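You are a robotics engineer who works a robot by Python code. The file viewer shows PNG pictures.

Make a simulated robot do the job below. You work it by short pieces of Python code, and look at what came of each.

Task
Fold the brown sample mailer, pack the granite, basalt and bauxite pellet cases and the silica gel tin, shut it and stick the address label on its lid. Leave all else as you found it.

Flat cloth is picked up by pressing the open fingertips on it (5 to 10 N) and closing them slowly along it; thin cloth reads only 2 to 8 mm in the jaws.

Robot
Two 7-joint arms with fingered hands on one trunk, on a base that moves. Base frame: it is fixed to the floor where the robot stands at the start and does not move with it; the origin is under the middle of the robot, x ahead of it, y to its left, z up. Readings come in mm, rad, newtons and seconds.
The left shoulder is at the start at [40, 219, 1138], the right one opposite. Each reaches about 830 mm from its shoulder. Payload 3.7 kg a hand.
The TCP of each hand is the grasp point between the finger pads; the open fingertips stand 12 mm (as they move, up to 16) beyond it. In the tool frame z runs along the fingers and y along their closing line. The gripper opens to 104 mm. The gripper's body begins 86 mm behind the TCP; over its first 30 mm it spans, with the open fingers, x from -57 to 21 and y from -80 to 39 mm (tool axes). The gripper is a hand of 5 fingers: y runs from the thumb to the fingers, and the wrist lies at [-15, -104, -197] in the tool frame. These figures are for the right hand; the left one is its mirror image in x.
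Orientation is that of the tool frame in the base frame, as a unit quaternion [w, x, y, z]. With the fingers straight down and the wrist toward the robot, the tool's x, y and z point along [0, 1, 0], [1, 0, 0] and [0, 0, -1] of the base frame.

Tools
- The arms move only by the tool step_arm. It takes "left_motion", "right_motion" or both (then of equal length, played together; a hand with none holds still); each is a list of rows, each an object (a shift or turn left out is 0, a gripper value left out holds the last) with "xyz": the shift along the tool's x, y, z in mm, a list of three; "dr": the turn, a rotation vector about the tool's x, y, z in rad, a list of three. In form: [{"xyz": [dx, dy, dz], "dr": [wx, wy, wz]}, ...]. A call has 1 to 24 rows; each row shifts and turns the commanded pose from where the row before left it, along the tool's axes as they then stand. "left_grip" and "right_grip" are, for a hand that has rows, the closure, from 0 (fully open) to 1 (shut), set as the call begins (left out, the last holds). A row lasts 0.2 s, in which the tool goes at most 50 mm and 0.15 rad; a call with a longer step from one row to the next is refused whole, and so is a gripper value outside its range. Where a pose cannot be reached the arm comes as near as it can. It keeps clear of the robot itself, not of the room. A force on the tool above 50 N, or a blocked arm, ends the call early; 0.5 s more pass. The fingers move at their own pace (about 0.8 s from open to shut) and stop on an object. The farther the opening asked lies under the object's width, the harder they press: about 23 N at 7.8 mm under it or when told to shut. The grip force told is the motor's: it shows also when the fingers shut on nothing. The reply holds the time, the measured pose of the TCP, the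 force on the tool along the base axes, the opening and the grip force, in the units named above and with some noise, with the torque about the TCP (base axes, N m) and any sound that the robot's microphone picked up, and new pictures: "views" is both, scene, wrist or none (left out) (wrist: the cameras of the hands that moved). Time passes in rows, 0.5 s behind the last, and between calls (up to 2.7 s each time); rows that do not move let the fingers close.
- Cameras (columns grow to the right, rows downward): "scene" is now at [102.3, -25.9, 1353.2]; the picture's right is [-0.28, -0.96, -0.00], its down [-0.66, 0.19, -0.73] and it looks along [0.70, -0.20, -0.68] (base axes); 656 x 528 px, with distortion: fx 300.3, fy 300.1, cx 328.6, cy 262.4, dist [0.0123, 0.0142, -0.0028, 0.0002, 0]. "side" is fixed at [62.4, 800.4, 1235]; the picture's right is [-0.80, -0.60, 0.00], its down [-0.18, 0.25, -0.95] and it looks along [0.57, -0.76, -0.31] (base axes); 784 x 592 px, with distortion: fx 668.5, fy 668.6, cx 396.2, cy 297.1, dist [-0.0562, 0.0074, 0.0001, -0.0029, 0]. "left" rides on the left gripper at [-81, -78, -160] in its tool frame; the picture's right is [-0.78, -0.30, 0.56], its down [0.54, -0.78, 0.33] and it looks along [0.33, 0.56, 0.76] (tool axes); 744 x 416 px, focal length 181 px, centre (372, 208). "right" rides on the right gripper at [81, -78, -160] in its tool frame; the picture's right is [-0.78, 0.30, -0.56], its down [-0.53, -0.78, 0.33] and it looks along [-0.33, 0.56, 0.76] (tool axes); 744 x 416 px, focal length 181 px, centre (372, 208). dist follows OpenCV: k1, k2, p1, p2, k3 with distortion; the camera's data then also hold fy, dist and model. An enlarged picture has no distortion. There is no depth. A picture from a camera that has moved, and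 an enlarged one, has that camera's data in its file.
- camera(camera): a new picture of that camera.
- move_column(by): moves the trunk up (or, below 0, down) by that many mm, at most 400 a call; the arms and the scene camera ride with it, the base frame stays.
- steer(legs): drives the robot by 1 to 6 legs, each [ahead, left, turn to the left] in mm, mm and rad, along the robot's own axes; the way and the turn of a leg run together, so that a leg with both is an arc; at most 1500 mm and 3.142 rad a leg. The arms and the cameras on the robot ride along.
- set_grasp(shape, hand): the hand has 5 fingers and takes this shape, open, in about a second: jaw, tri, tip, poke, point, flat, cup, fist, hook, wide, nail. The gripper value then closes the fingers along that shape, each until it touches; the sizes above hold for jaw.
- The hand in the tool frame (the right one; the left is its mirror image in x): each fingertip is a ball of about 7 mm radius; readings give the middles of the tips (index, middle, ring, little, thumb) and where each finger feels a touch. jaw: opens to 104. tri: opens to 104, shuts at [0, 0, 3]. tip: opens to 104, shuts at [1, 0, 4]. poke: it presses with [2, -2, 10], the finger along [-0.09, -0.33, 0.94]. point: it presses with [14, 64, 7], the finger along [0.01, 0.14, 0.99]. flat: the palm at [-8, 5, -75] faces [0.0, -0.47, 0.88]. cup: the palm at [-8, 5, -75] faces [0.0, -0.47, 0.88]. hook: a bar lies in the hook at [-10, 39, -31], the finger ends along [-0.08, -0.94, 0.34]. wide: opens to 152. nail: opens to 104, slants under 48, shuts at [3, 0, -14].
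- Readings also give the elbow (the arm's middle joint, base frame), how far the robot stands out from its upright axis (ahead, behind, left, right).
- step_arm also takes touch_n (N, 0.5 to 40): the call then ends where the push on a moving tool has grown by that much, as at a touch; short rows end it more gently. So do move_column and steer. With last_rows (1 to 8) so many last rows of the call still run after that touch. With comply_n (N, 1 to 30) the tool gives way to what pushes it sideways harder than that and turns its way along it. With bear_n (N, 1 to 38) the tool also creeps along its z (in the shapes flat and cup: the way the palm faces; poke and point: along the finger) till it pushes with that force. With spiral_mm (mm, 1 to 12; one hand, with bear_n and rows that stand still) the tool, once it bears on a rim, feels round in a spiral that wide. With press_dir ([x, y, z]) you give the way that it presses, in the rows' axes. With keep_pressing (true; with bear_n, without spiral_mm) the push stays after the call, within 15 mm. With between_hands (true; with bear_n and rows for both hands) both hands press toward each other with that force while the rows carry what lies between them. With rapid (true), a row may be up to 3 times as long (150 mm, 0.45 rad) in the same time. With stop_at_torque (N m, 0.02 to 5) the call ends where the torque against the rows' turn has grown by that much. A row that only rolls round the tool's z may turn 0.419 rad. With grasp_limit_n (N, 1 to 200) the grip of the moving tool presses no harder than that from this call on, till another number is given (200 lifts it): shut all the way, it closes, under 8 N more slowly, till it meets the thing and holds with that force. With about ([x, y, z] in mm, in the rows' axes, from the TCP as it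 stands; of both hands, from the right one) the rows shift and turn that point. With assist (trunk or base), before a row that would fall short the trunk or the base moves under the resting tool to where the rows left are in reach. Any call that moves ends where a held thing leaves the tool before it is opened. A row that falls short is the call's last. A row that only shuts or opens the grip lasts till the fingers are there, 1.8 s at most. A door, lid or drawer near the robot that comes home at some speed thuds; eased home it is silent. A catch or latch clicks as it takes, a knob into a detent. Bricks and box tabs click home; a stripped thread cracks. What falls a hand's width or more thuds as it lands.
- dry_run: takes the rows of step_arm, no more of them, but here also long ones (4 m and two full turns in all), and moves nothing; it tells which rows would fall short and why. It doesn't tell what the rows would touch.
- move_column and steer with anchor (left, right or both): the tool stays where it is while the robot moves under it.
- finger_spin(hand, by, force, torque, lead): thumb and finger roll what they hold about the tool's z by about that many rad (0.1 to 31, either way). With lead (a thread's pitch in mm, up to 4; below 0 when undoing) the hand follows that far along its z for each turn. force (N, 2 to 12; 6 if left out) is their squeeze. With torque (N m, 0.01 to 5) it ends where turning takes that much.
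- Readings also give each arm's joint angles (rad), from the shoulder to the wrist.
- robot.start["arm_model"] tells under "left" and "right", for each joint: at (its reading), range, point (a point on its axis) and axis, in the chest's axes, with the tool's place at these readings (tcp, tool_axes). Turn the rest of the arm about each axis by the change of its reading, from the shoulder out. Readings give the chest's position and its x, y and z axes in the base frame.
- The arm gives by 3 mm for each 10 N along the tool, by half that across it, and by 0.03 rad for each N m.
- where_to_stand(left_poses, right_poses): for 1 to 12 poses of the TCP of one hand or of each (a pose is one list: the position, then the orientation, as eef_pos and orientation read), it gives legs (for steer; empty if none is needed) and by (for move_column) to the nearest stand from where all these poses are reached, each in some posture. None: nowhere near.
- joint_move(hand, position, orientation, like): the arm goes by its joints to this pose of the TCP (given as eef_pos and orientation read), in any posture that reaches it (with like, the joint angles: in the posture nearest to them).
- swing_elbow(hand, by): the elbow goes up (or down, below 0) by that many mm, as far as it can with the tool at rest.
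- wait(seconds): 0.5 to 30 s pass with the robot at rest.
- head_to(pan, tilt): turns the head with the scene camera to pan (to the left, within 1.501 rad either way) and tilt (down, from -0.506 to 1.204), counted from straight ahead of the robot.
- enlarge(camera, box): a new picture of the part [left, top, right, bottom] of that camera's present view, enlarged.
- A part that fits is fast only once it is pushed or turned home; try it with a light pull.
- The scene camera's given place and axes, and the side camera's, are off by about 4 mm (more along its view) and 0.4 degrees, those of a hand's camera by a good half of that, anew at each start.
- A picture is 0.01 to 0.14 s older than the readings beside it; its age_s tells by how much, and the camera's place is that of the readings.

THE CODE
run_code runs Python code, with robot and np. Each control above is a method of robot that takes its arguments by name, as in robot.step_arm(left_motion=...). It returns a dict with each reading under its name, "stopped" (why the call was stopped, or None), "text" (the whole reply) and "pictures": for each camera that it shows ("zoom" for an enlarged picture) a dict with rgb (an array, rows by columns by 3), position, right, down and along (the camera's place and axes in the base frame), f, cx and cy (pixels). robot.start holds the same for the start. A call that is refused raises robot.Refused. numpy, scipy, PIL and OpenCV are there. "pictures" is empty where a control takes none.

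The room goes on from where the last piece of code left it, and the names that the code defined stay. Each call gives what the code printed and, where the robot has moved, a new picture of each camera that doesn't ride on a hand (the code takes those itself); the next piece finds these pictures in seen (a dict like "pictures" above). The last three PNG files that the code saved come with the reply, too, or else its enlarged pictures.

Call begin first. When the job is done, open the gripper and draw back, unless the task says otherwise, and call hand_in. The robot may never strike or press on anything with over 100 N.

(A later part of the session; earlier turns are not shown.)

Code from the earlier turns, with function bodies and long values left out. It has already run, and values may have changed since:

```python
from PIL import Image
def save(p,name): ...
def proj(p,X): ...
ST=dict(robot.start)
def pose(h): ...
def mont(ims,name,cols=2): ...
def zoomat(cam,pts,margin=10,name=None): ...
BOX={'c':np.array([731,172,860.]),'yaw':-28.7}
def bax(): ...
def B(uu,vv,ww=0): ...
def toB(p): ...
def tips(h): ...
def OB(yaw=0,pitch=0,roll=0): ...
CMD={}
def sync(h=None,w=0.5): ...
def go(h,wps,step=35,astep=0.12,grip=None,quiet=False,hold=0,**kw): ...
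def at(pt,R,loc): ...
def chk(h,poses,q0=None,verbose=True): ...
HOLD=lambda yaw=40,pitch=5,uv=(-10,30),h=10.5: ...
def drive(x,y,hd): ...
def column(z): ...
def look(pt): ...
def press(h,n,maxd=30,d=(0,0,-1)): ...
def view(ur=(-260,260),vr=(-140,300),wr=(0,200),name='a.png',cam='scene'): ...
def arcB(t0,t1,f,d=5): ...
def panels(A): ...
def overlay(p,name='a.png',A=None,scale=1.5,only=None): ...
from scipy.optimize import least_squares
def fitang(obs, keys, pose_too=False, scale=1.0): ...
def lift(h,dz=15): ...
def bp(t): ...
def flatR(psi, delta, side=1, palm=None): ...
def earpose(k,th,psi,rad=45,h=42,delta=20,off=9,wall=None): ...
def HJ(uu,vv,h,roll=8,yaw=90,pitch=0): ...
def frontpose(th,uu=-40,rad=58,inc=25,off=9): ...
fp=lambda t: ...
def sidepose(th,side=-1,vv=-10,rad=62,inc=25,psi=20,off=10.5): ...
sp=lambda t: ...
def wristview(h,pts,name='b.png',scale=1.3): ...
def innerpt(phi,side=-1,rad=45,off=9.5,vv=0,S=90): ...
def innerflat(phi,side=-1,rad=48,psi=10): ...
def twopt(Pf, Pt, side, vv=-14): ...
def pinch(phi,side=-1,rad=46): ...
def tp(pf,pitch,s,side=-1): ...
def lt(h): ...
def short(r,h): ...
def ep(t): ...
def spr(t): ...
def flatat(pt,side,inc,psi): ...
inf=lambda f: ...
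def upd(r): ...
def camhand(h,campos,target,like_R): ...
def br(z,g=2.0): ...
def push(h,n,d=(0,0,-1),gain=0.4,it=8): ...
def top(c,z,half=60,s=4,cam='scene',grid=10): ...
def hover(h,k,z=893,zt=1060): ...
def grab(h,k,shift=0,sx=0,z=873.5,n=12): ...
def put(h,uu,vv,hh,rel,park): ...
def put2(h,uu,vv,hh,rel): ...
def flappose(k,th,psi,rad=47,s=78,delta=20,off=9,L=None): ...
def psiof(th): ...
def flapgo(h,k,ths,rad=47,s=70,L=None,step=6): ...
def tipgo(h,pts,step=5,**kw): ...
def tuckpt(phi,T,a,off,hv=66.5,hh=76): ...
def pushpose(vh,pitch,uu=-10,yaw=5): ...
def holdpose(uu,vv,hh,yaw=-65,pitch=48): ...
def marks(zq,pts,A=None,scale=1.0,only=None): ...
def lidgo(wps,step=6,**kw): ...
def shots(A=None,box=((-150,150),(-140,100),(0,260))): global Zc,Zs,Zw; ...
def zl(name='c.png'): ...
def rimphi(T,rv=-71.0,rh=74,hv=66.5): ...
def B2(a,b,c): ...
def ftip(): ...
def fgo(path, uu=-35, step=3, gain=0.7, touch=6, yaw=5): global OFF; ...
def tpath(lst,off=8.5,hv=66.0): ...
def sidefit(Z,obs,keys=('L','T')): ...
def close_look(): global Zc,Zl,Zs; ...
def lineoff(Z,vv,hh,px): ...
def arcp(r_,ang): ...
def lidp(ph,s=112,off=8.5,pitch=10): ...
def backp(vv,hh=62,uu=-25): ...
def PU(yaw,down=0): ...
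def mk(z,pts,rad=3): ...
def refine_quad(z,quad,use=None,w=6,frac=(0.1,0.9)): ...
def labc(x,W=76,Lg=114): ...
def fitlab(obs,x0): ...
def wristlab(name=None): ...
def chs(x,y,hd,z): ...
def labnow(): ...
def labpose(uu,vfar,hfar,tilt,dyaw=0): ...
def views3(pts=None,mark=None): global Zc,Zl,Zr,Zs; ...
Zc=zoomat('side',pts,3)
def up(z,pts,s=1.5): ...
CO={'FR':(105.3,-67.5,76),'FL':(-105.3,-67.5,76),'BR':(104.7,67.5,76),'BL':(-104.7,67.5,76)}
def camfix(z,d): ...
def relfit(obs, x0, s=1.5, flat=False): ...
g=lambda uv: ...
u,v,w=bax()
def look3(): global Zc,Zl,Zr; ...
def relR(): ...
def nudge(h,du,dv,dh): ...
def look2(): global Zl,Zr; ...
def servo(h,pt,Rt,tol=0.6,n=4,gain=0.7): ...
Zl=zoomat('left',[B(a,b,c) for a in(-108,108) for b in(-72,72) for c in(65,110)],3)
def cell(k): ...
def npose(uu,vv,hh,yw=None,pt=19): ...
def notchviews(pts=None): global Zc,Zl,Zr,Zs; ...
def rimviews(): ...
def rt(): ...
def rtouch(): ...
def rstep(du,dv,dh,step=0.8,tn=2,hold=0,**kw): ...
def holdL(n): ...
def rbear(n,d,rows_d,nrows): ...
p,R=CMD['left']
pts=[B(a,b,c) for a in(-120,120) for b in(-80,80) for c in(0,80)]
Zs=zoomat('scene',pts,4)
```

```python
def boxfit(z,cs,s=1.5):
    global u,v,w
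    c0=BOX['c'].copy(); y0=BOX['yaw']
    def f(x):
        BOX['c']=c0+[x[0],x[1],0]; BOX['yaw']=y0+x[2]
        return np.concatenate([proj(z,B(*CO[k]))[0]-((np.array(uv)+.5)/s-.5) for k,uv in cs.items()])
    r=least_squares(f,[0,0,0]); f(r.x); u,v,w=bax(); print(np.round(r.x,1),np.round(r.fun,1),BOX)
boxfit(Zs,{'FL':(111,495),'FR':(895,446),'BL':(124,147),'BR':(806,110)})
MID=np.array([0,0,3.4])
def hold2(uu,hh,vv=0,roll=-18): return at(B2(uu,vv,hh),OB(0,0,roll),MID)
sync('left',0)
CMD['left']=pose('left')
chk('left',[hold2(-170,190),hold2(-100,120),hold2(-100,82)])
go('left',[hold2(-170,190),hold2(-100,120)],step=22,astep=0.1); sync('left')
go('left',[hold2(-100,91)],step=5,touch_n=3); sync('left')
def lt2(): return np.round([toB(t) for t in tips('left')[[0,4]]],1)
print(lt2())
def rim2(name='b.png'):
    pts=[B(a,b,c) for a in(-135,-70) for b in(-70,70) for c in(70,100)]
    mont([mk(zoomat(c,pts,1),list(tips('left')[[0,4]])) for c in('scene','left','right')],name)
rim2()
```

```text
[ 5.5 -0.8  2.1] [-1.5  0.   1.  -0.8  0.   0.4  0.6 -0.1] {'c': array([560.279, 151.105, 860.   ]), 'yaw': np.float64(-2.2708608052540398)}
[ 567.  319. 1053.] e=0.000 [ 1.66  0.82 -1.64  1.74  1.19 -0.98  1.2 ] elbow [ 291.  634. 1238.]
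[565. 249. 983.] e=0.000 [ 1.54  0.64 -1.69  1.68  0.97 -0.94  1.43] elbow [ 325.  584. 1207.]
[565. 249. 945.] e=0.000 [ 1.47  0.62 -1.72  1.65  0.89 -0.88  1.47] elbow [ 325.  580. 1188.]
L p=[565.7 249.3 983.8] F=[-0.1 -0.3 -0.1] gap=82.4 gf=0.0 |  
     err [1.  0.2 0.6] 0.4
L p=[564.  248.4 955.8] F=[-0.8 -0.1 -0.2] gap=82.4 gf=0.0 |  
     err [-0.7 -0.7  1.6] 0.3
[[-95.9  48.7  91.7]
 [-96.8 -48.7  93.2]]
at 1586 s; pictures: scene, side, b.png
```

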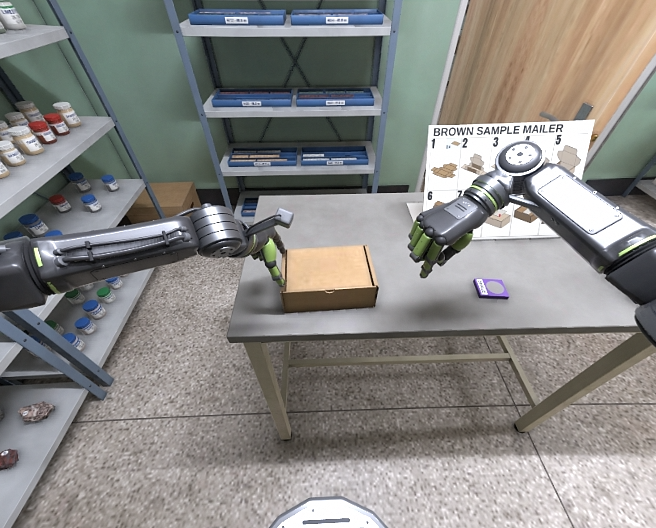

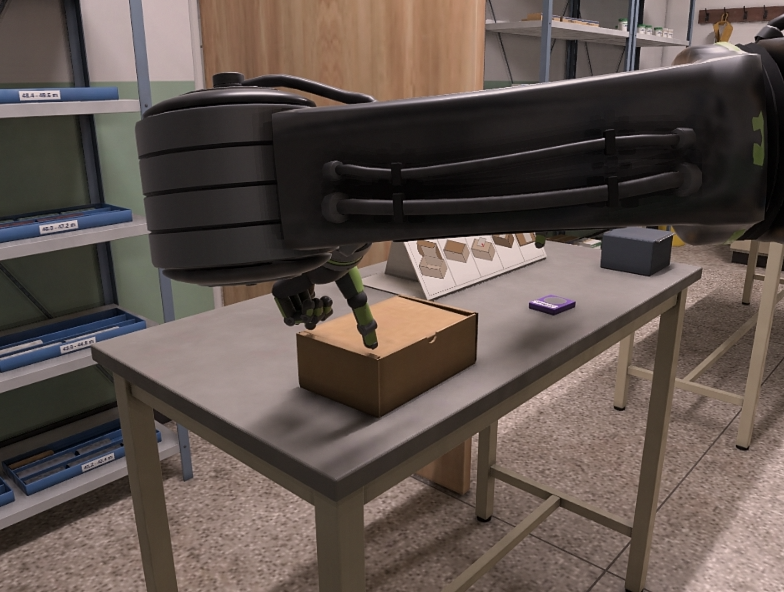

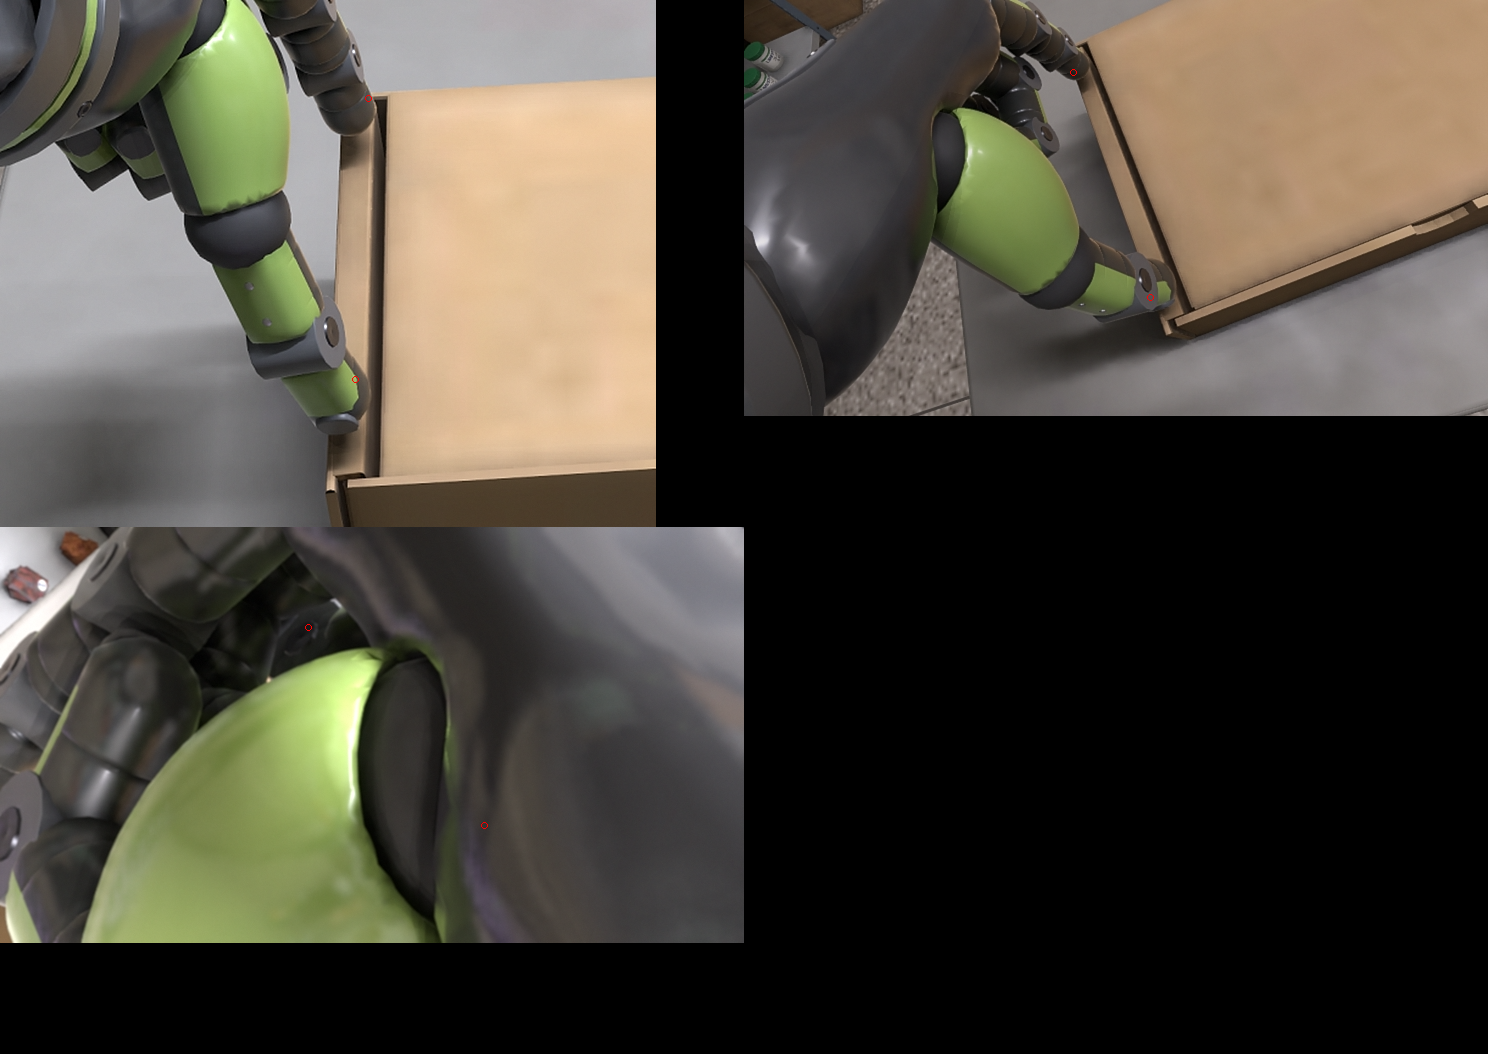

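```python
p,R=CMD['left']
r=go('left',(p+[0,0,-14],R),step=1,touch_n=2,quiet=True); print(lt2(),ST.get('left_touch'))
holdL(11); upd(robot.wait(seconds=1.5)); print(lt2(),ST['left_mean force'],ST.get('left_touch'))
sync('right',0)
go('right',[npose(60,-115,130),npose(2,-95,100)],step=15,quiet=True)
go('right',[npose(3,-80,73)],step=4,quiet=True)
upd(robot.wait(seconds=0.5)); print(rt(),lt2(),ST['left_mean force'])
notchviews(); rim2()
```

```text
L p=[563.8 249.3 947.4] F=[-1.1  0.1  0.3] gap=82.4 gf=0.1 |  left_touch: [[1.8, 50.9, 10.2], -, -, -, -] / stopped in row 11 (left hand): the force on the tool changed by as much as was asked; the commanded pose now lies on the row's line, as far along as the tool got
     err [-0.2  0.9  5.7] 0.4
[[-96.8  48.5  83.7]
 [-97.8 -50.4  84.7]] [[1.8, 50.9, 10.2], None, None, None, None]
holder [-96.1  49.4  82.7] [1.2, 1.49, 8.85]
[[-96.2  46.4  83.2]
 [-96.6 -48.   83.9]] [-0.42, 2.49, 11.68] [[2.0, 50.1, 11.7], None, None, None, [3.1, -53.9, 9.5]]
[  5.9 -77.4  74.6] [[-94.8  48.4  82.4]
 [-96.2 -47.   84.2]] [1.47, 1.69, 10.37]
at 1599 s; pictures: scene, side, a.png, b.png
```

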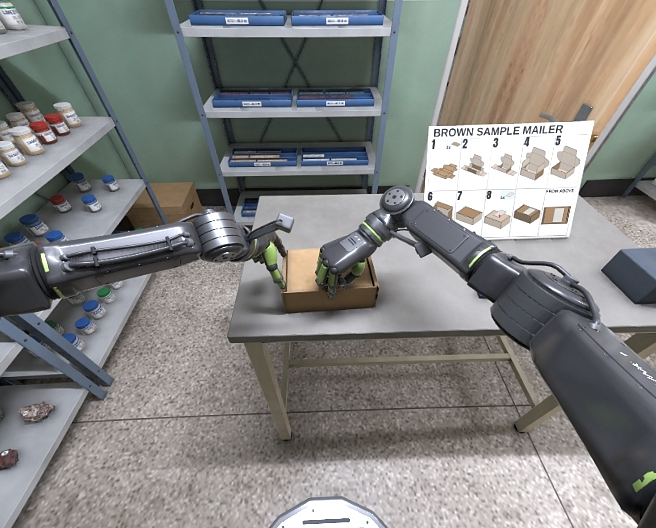

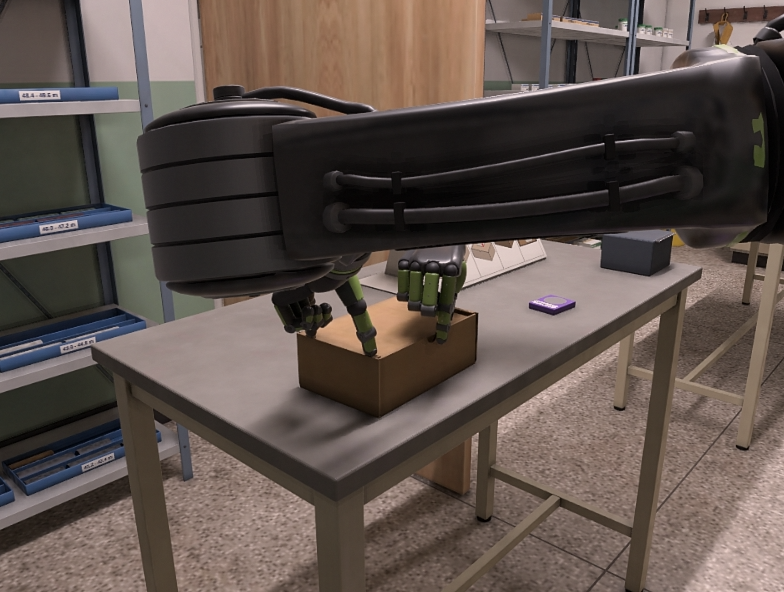

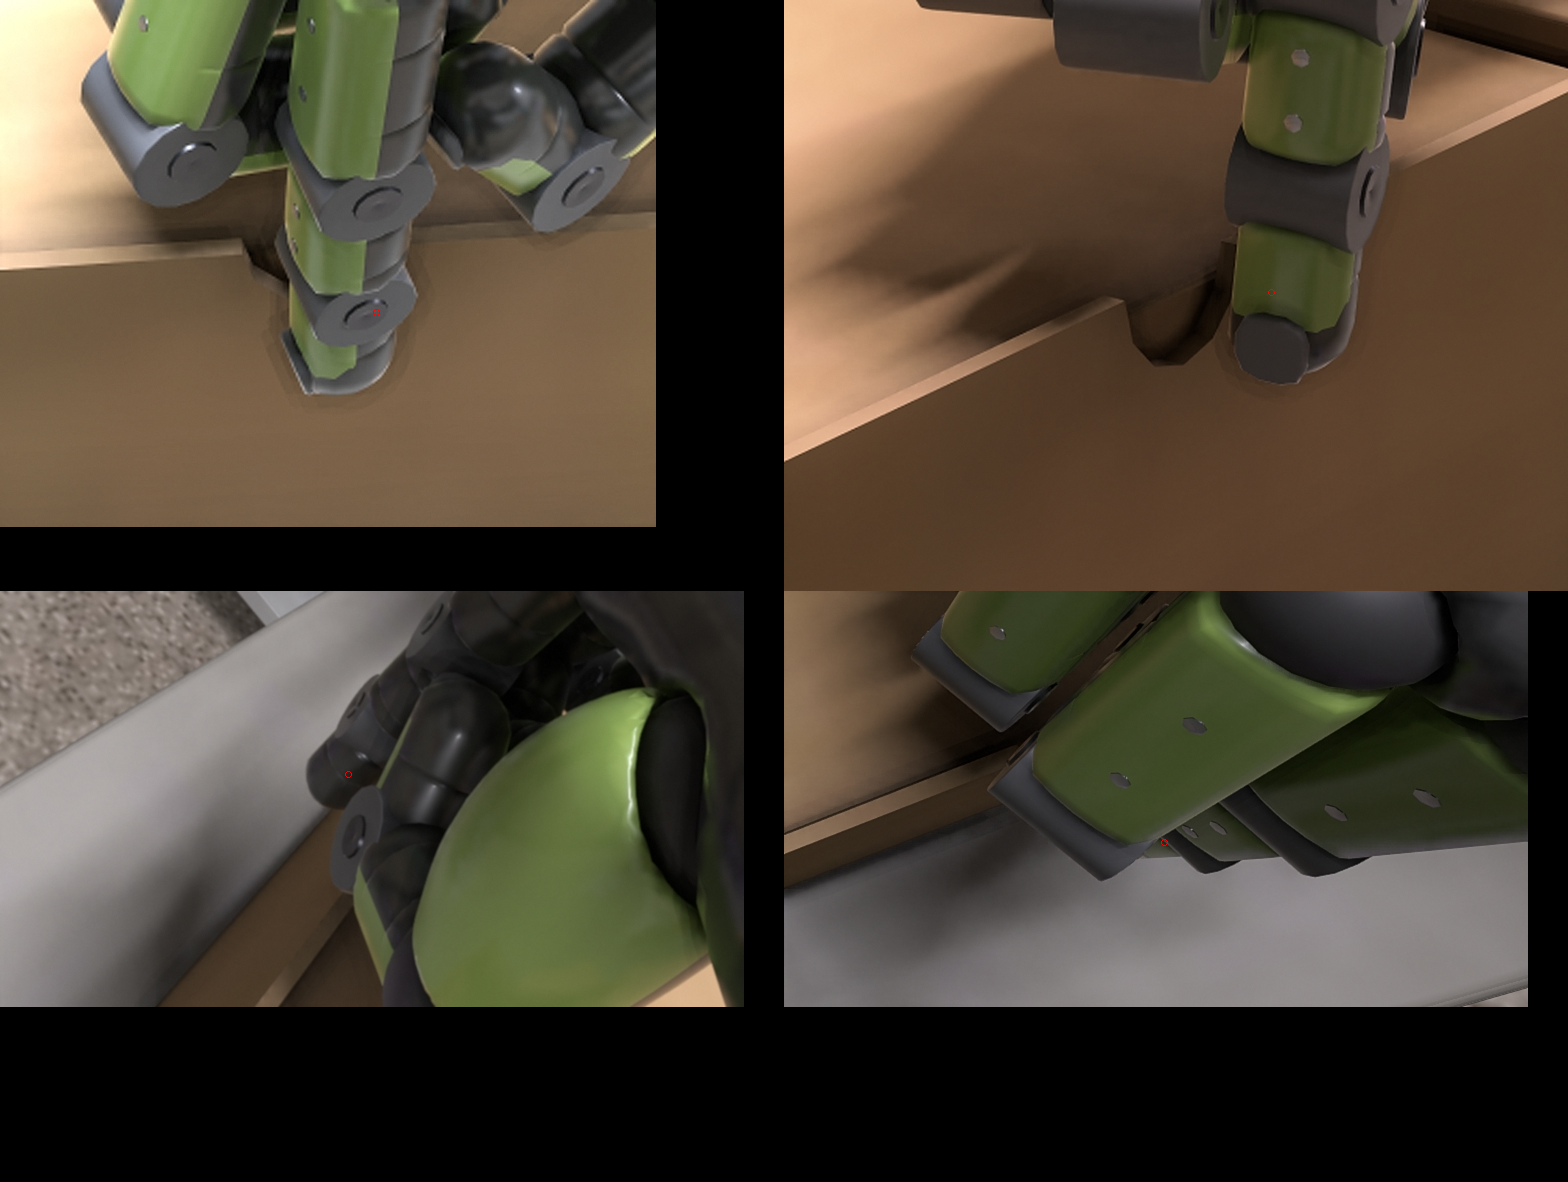

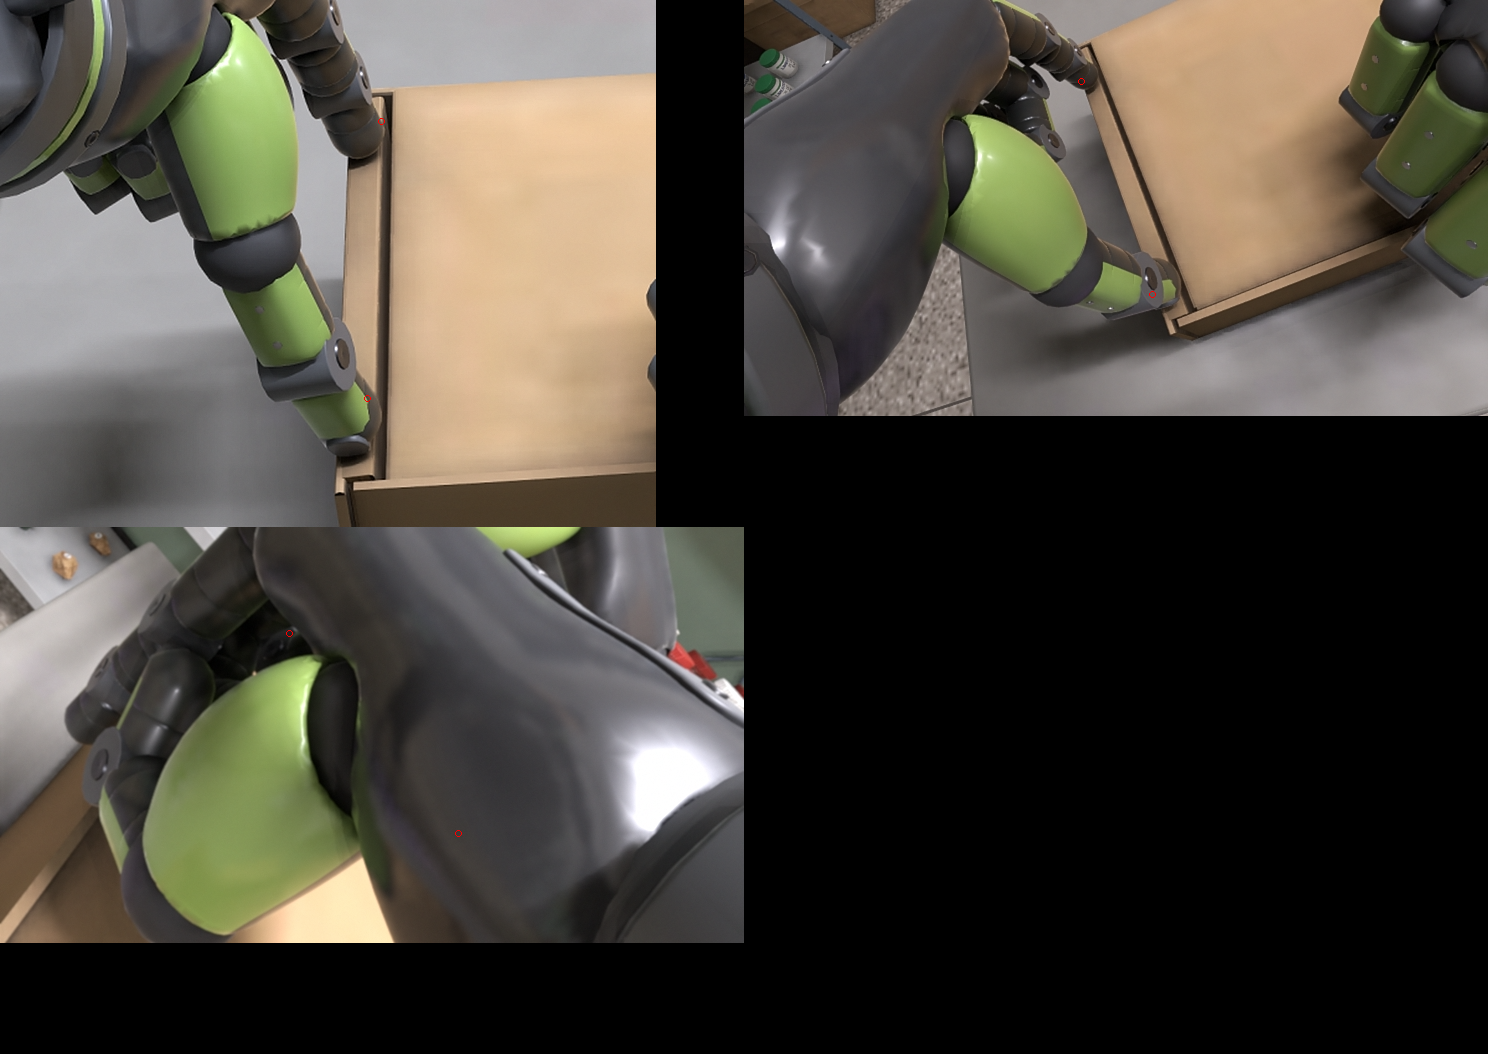

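```python
def rto(tu,tv,th,step=0.6,gain=0.7):
    t=rt(); rstep((tu-t[0])*gain*0.6 if tu is not None else 0,tv,(th-t[2])*gain if th is not None else 0,step=step,tn=0)
rto(6,10,73.3,step=1.5)
for k in range(7):
    rto(6,1.8,73.0)
    if np.array(ST['right_mean force'])@v<-4.5: break
def lidviews():
    global Zs,Zc,Zl
    pts=[B(a,b,c) for a in(-115,115) for b in(-75,80) for c in(60,100)]
    Zs=zoomat('scene',pts,1); Zl=zoomat('left',pts,1)
    Zc=zoomat('side',[B(a,b,c) for a in(-30,30) for b in(-90,-50) for c in(55,95)],1)
    overlay(Zs,'a.png',only=['F','Bk']); mont([Image.fromarray(z['rgb']) for z in(Zc,Zl)],'b.png')
lidviews()
```

```text
tip [  6.7 -66.4  73.2] F(uvh) [-0.4 -0.1 -0.2] touch None | holder [-94.8  48.4  82.4] [ 1.7  1.8 10.6]
tip [  5.8 -64.2  72.1] F(uvh) [-0.2 -1.   0.4] touch [ 0.4  5.  -2.9] | holder [-94.9  48.3  82.4] [1.7 0.8 9.7]
tip [  5.3 -64.5  74.1] F(uvh) [ 0.  -0.   0.4] touch [ 2.2  5.8 -3.5] | holder [-94.8  48.4  82.4] [1.3 1.6 9.9]
tip [  5.1 -63.7  74.5] F(uvh) [ 0.5 -2.5  0.9] touch [ 0.8  5.1 -3.6] | holder [-95.8  49.9  81.5] [ 1.2  2.2 11. ]
tip [  4.8 -61.9  72.8] F(uvh) [ 0.7 -3.3  2.9] touch [ 0.9  5.3 -2.9] | holder [-95.7  49.8  81.5] [ 1.3  2.  11. ]
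tip [  8.1 -60.2  73.1] F(uvh) [-1.6 -3.6  2.9] touch [ 0.4  4.5 -2.6] | holder [-95.8  49.8  81.4] [ 1.8  1.4 10.6]
tip [ 11.5 -56.5  70.6] F(uvh) [-0.7 -3.8  2.5] touch [ 1.3  4.3 -2.7] | holder [-95.5  49.2  84.6] [ 0.6  0.9 10.4]
tip [  6.8 -54.2  73.4] F(uvh) [ 0.4 -0.7  0.4] touch [ 0.1  6.2 -3.1] | holder [-95.5  49.4  84.6] [-0.2  1.1 10.7]
at 1613 s; pictures: scene, side, a.png, b.png
```

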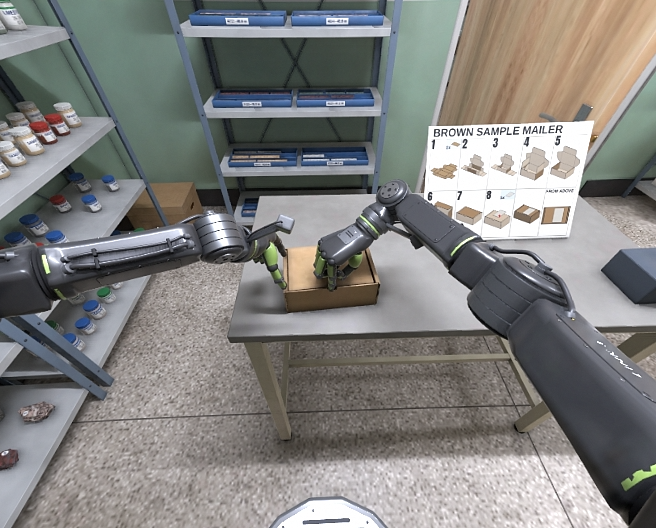

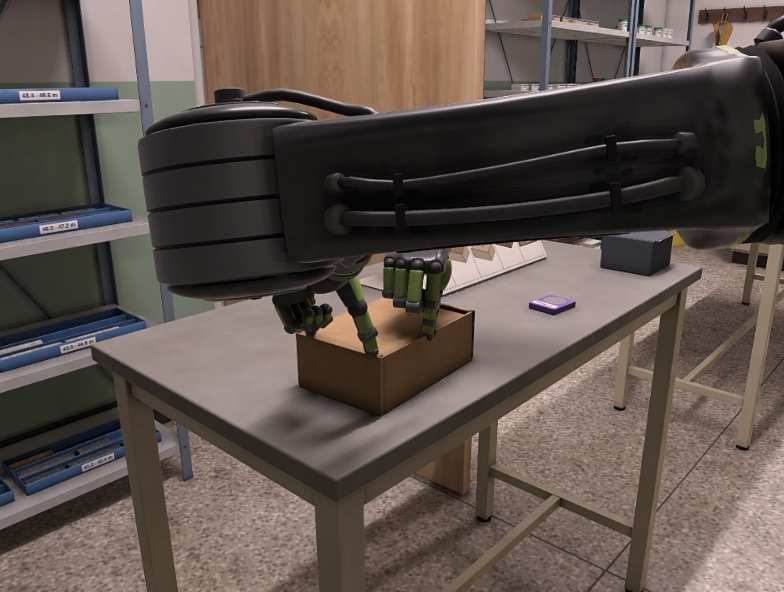

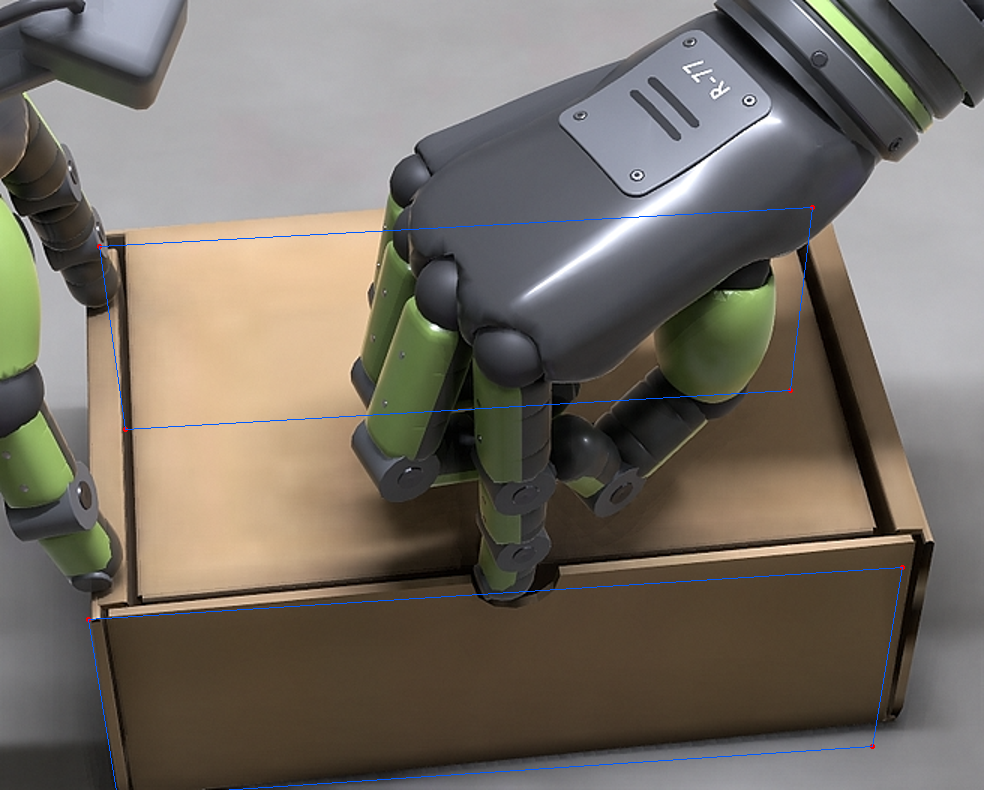

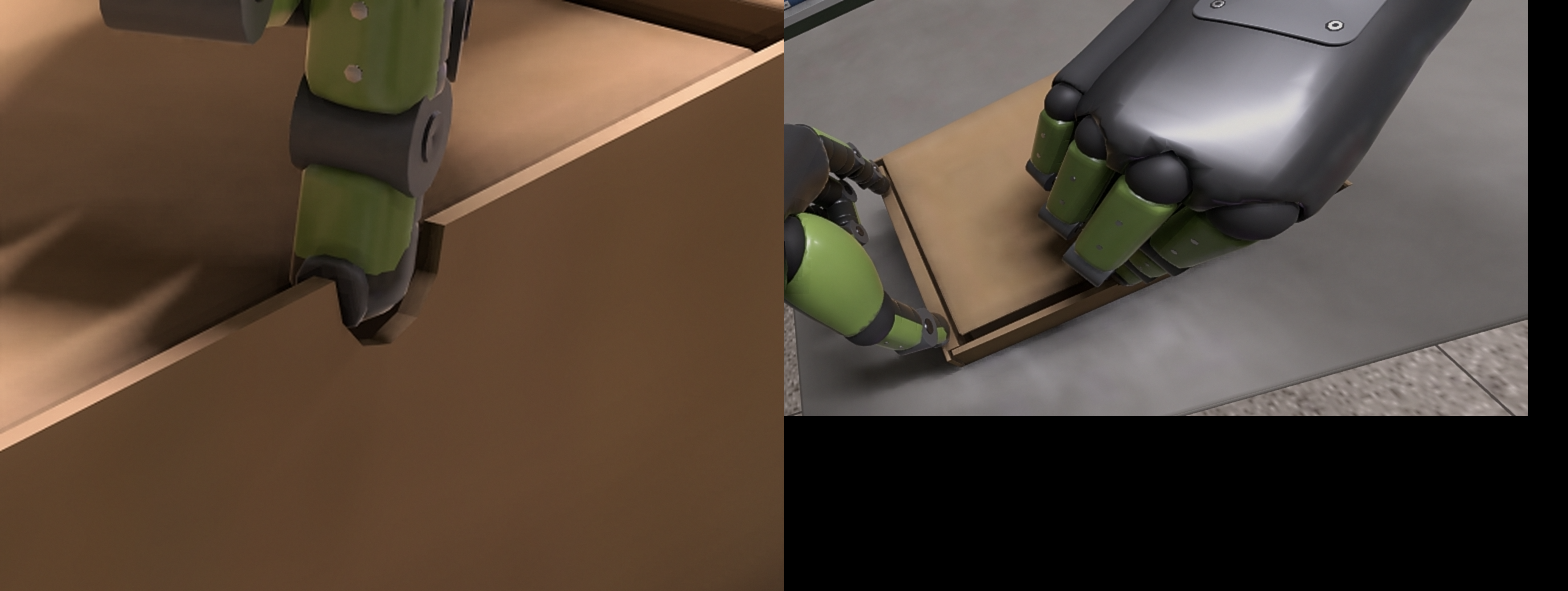

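```python
holdL(14)
sync('right',0.5)
rstep(0.5,-2.5,0,step=0.8,tn=0)
for k in range(5):
    rstep(0,0,-1.2,step=0.6,tn=0)
    if ST['right_mean force'][2]>0.8: break
rstep(0,0,0.7,step=0.6,tn=0)
rbear(3,v,[0,0,0],6)
lidviews()
```

```text
holder [-96.6  49.1  82.2] [-0.75, 1.91, 13.37]
tip [  5.8 -57.9  72.8] F(uvh) [2.3 1.7 3.8] touch [-5.   1.6 -5.6] | holder [-94.9  49.7  81.1] [-0.8  1.8 13.9]
tip [  7.4 -57.   72.6] F(uvh) [ 0.4 -0.4  1.1] touch [-3.   1.9 -7.5] | holder [-95.4  48.8  81.7] [-1.   1.5 14.1]
tip [  8.4 -57.6  71.8] F(uvh) [1.7 0.6 0.6] touch [-6.6  1.  -5.6] | holder [-95.3  48.8  81.7] [-1.   2.1 13.9]
tip [  5.9 -55.5  74.2] F(uvh) [ 3.6 -1.6  2.3] touch [-3.9 -1.1 -5.2] | holder [-96.6  48.7  82.7] [-0.6  1.9 13.4] None
at 1622 s; pictures: scene, side, a.png, b.png
```

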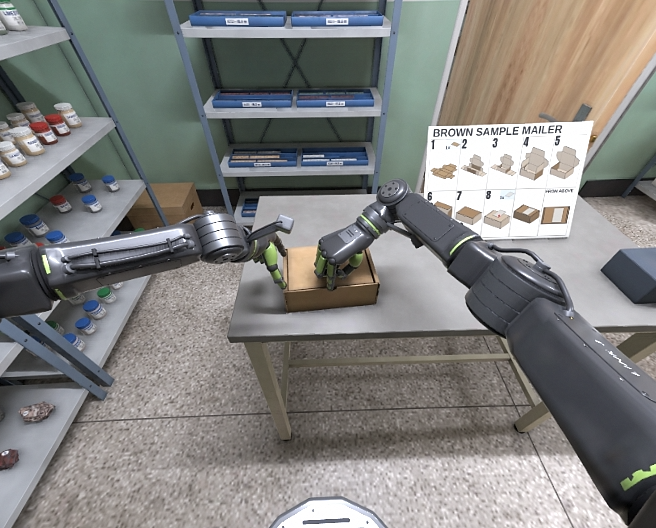

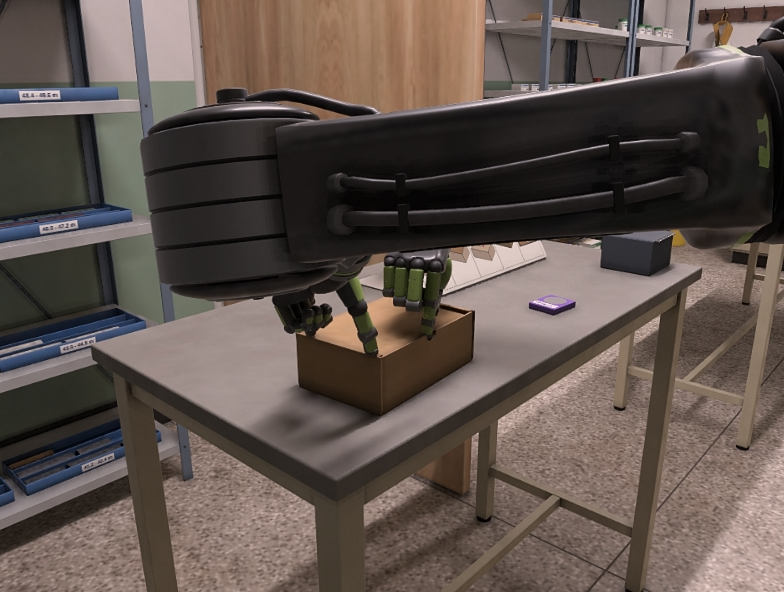

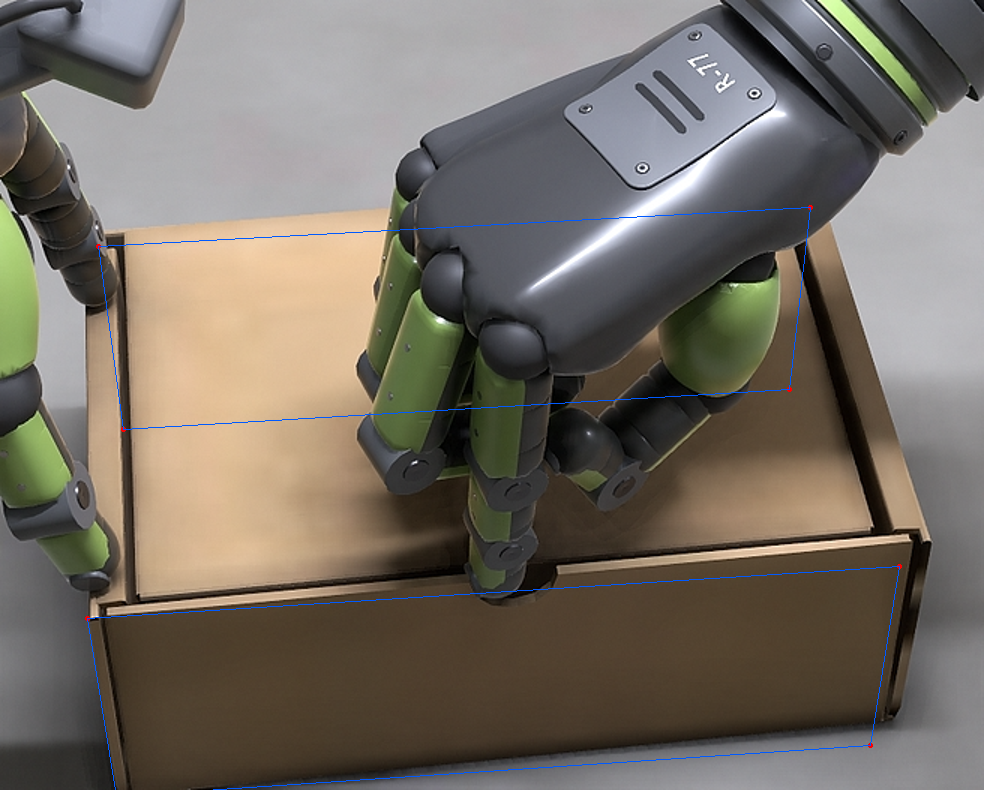

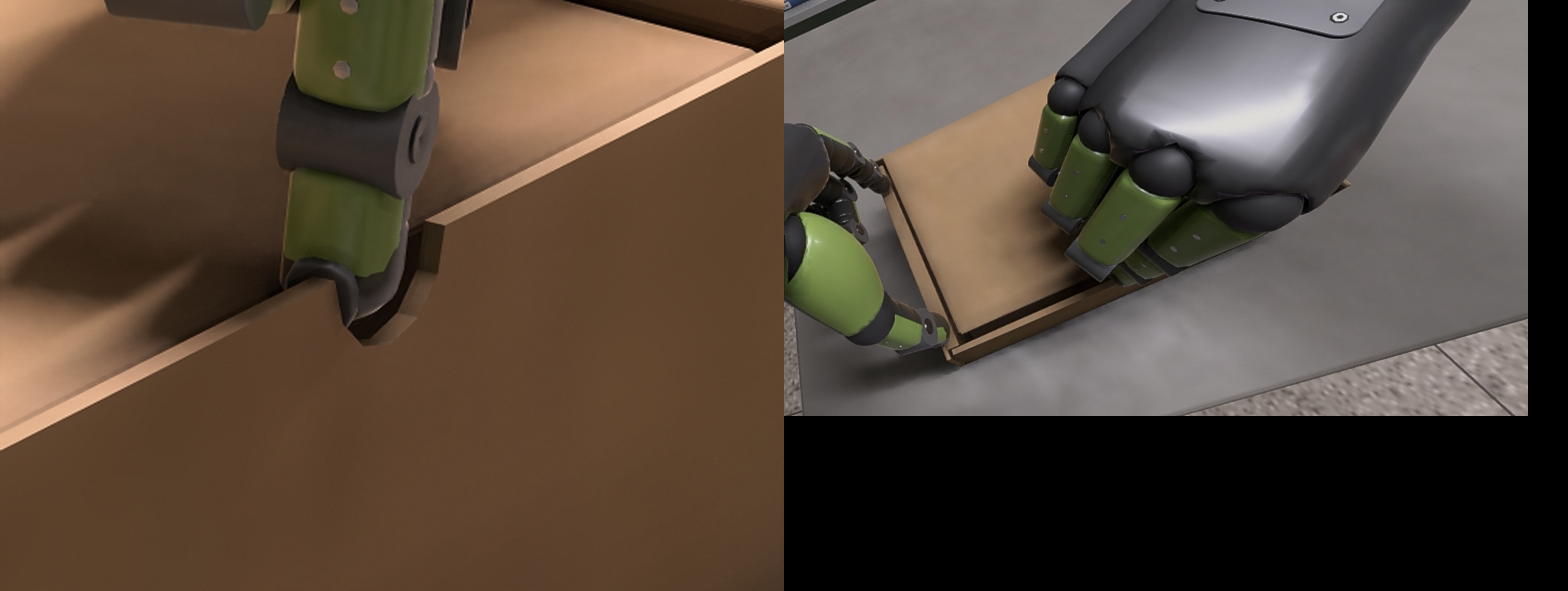

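```python
rstep(4.5,-0.5,1.0,step=0.7,tn=0)
for k in range(6):
    F=np.array(ST['right_mean force'])
    rstep(np.clip((F@u)*0.5,-1,1),0,-1.2,step=0.6,tn=0)
    if ST['right_mean force'][2]>1.2: break
lidviews()
```

```text
tip [  7.4 -56.   75.2] F(uvh) [-0.2 -0.9  0. ] touch [-2.8  4.1 -5.6] | holder [-96.8  49.3  82. ] [-0.7  1.2 13.7]
tip [ 19.4 -52.1  73.7] F(uvh) [-1.7 -0.6  1.4] touch [ 2.6  1.1 -3.2] | holder [-96.3  49.8  83.1] [-1.6  1.  12.8]
at 1626 s; pictures: scene, side, a.png, b.png
```

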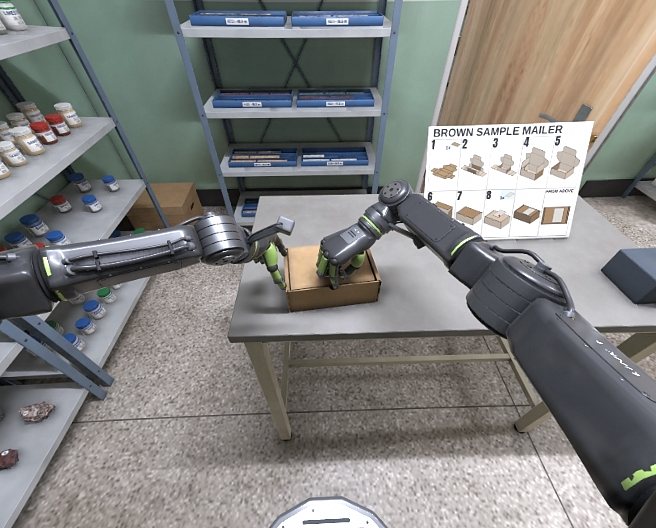

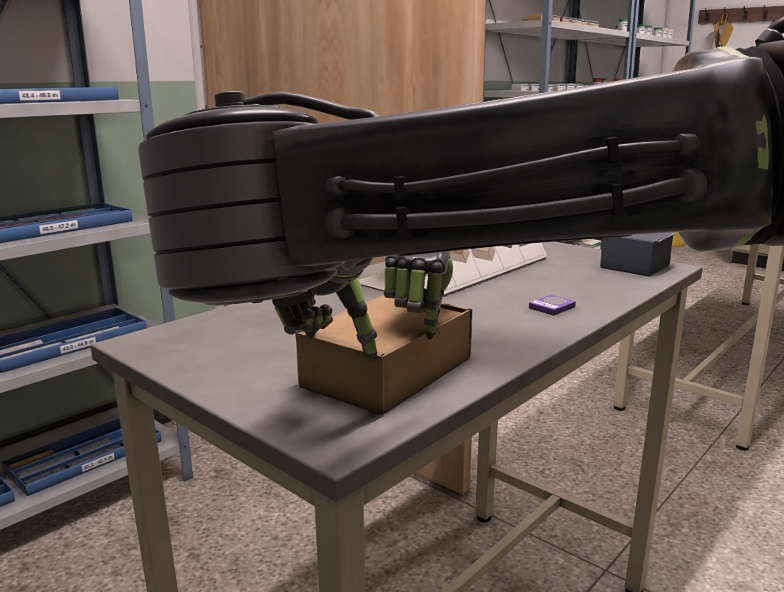

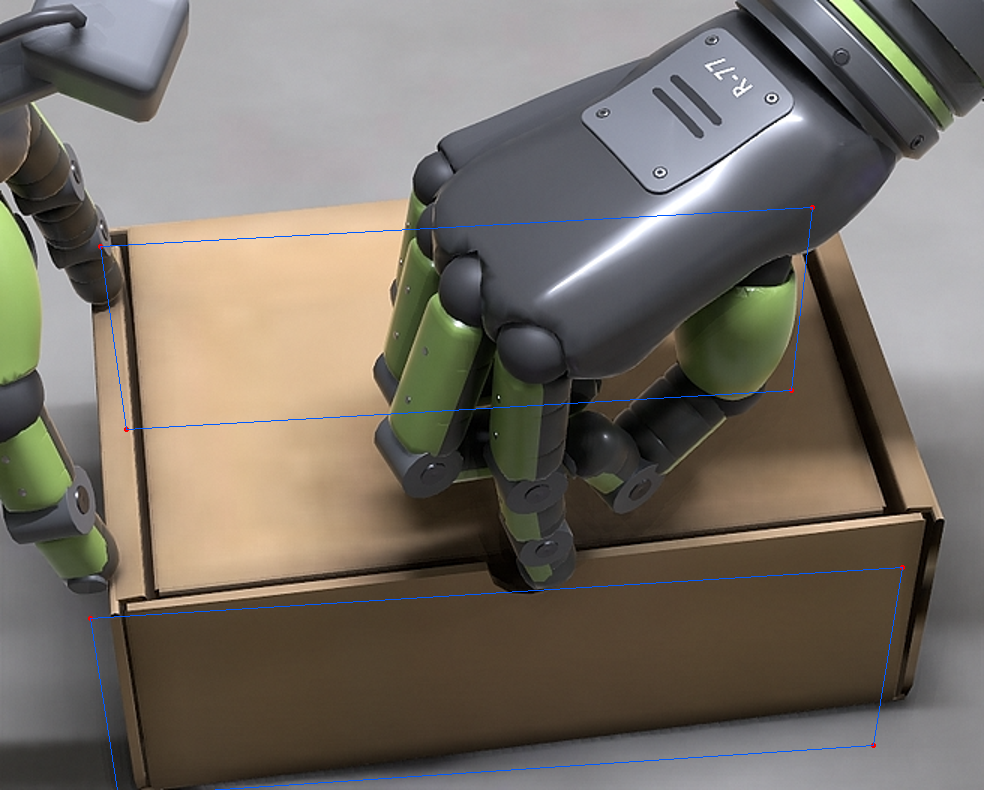

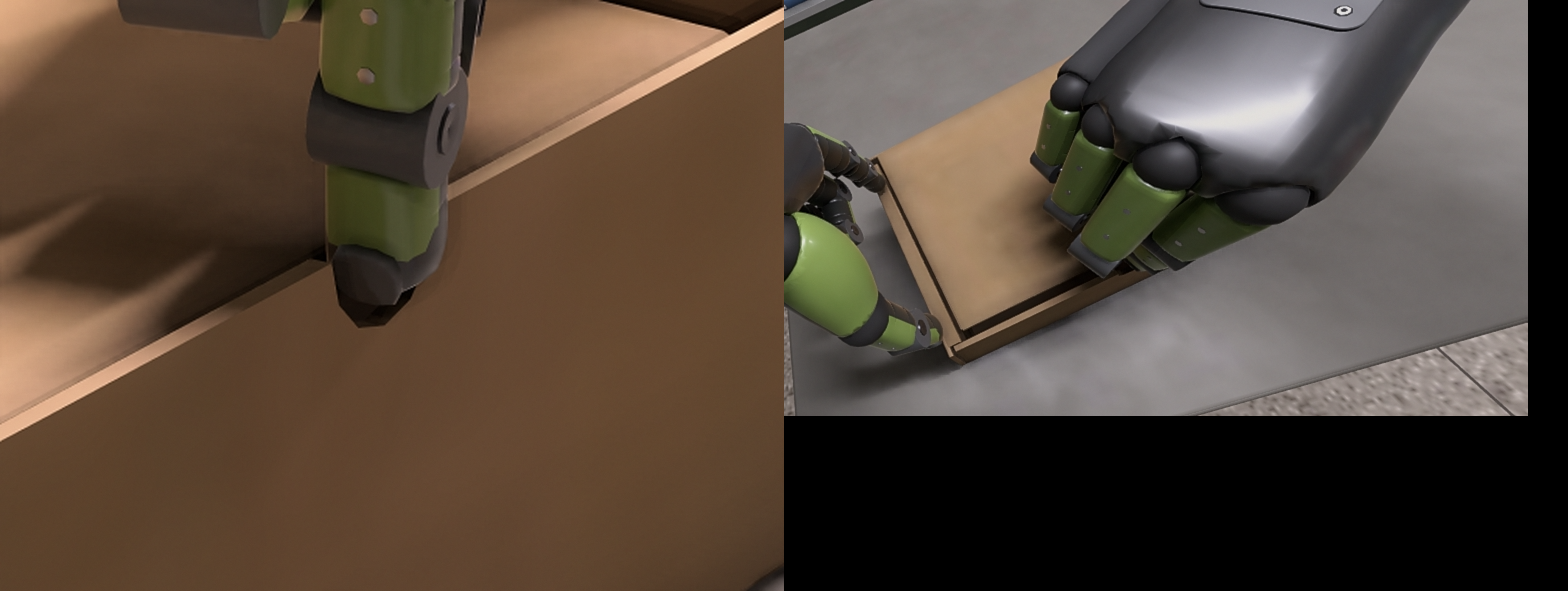

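```python
sync(w=0)
p,R=CMD['left']; go('left',(p+[0,0,26],R),step=3,quiet=True)
p,R=CMD['right']; go('right',(p+[0,0,25]-3*v,R),step=3,quiet=True)
sync()
go('right',[npose(60,-120,150),(B(180,-110,200),OB(40,20))],step=20,astep=0.1,quiet=True)
upd(robot.set_grasp(shape='tip',hand='right')); sync()
go('right',[(None,None)],grip=0.3,hold=3,quiet=True); print(ST['right_fingertips'],ST['right_finger_gap'],ST['right_joint angles'])
pts=[B(a,b,c) for a in(-120,120) for b in(-80,90) for c in(0,80)]
Zs=zoomat('scene',pts,4); overlay(Zs,'a.png',only=['F','Bk','L','base'])
Zl=zoomat('left',[B(a,b,76) for a in(-105,105) for b in(-70,-40)],3); save(Zl,'b.png')
```

```text
L p=[565.4 247.6 959.9] F=[-1.2 -0.3 -0.3] gap=82.6 gf=0.0 |  right_touch: [[-0.8, -9.4, 1.7], -, -, -, -]
     err [  0.1  -1.2 -11.7] 1.3
[[0.1, 43.3, 4.0], [-9.6, -4.2, -47.1], [-24.8, -7.1, -55.2], [-36.0, -8.8, -62.0], [0.2, -44.1, 3.1]] 69.5 [1.033, 1.243, -0.983, 2.077, 1.426, -0.719, 0.042]
at 1640 s; pictures: scene, side, a.png, b.png
```

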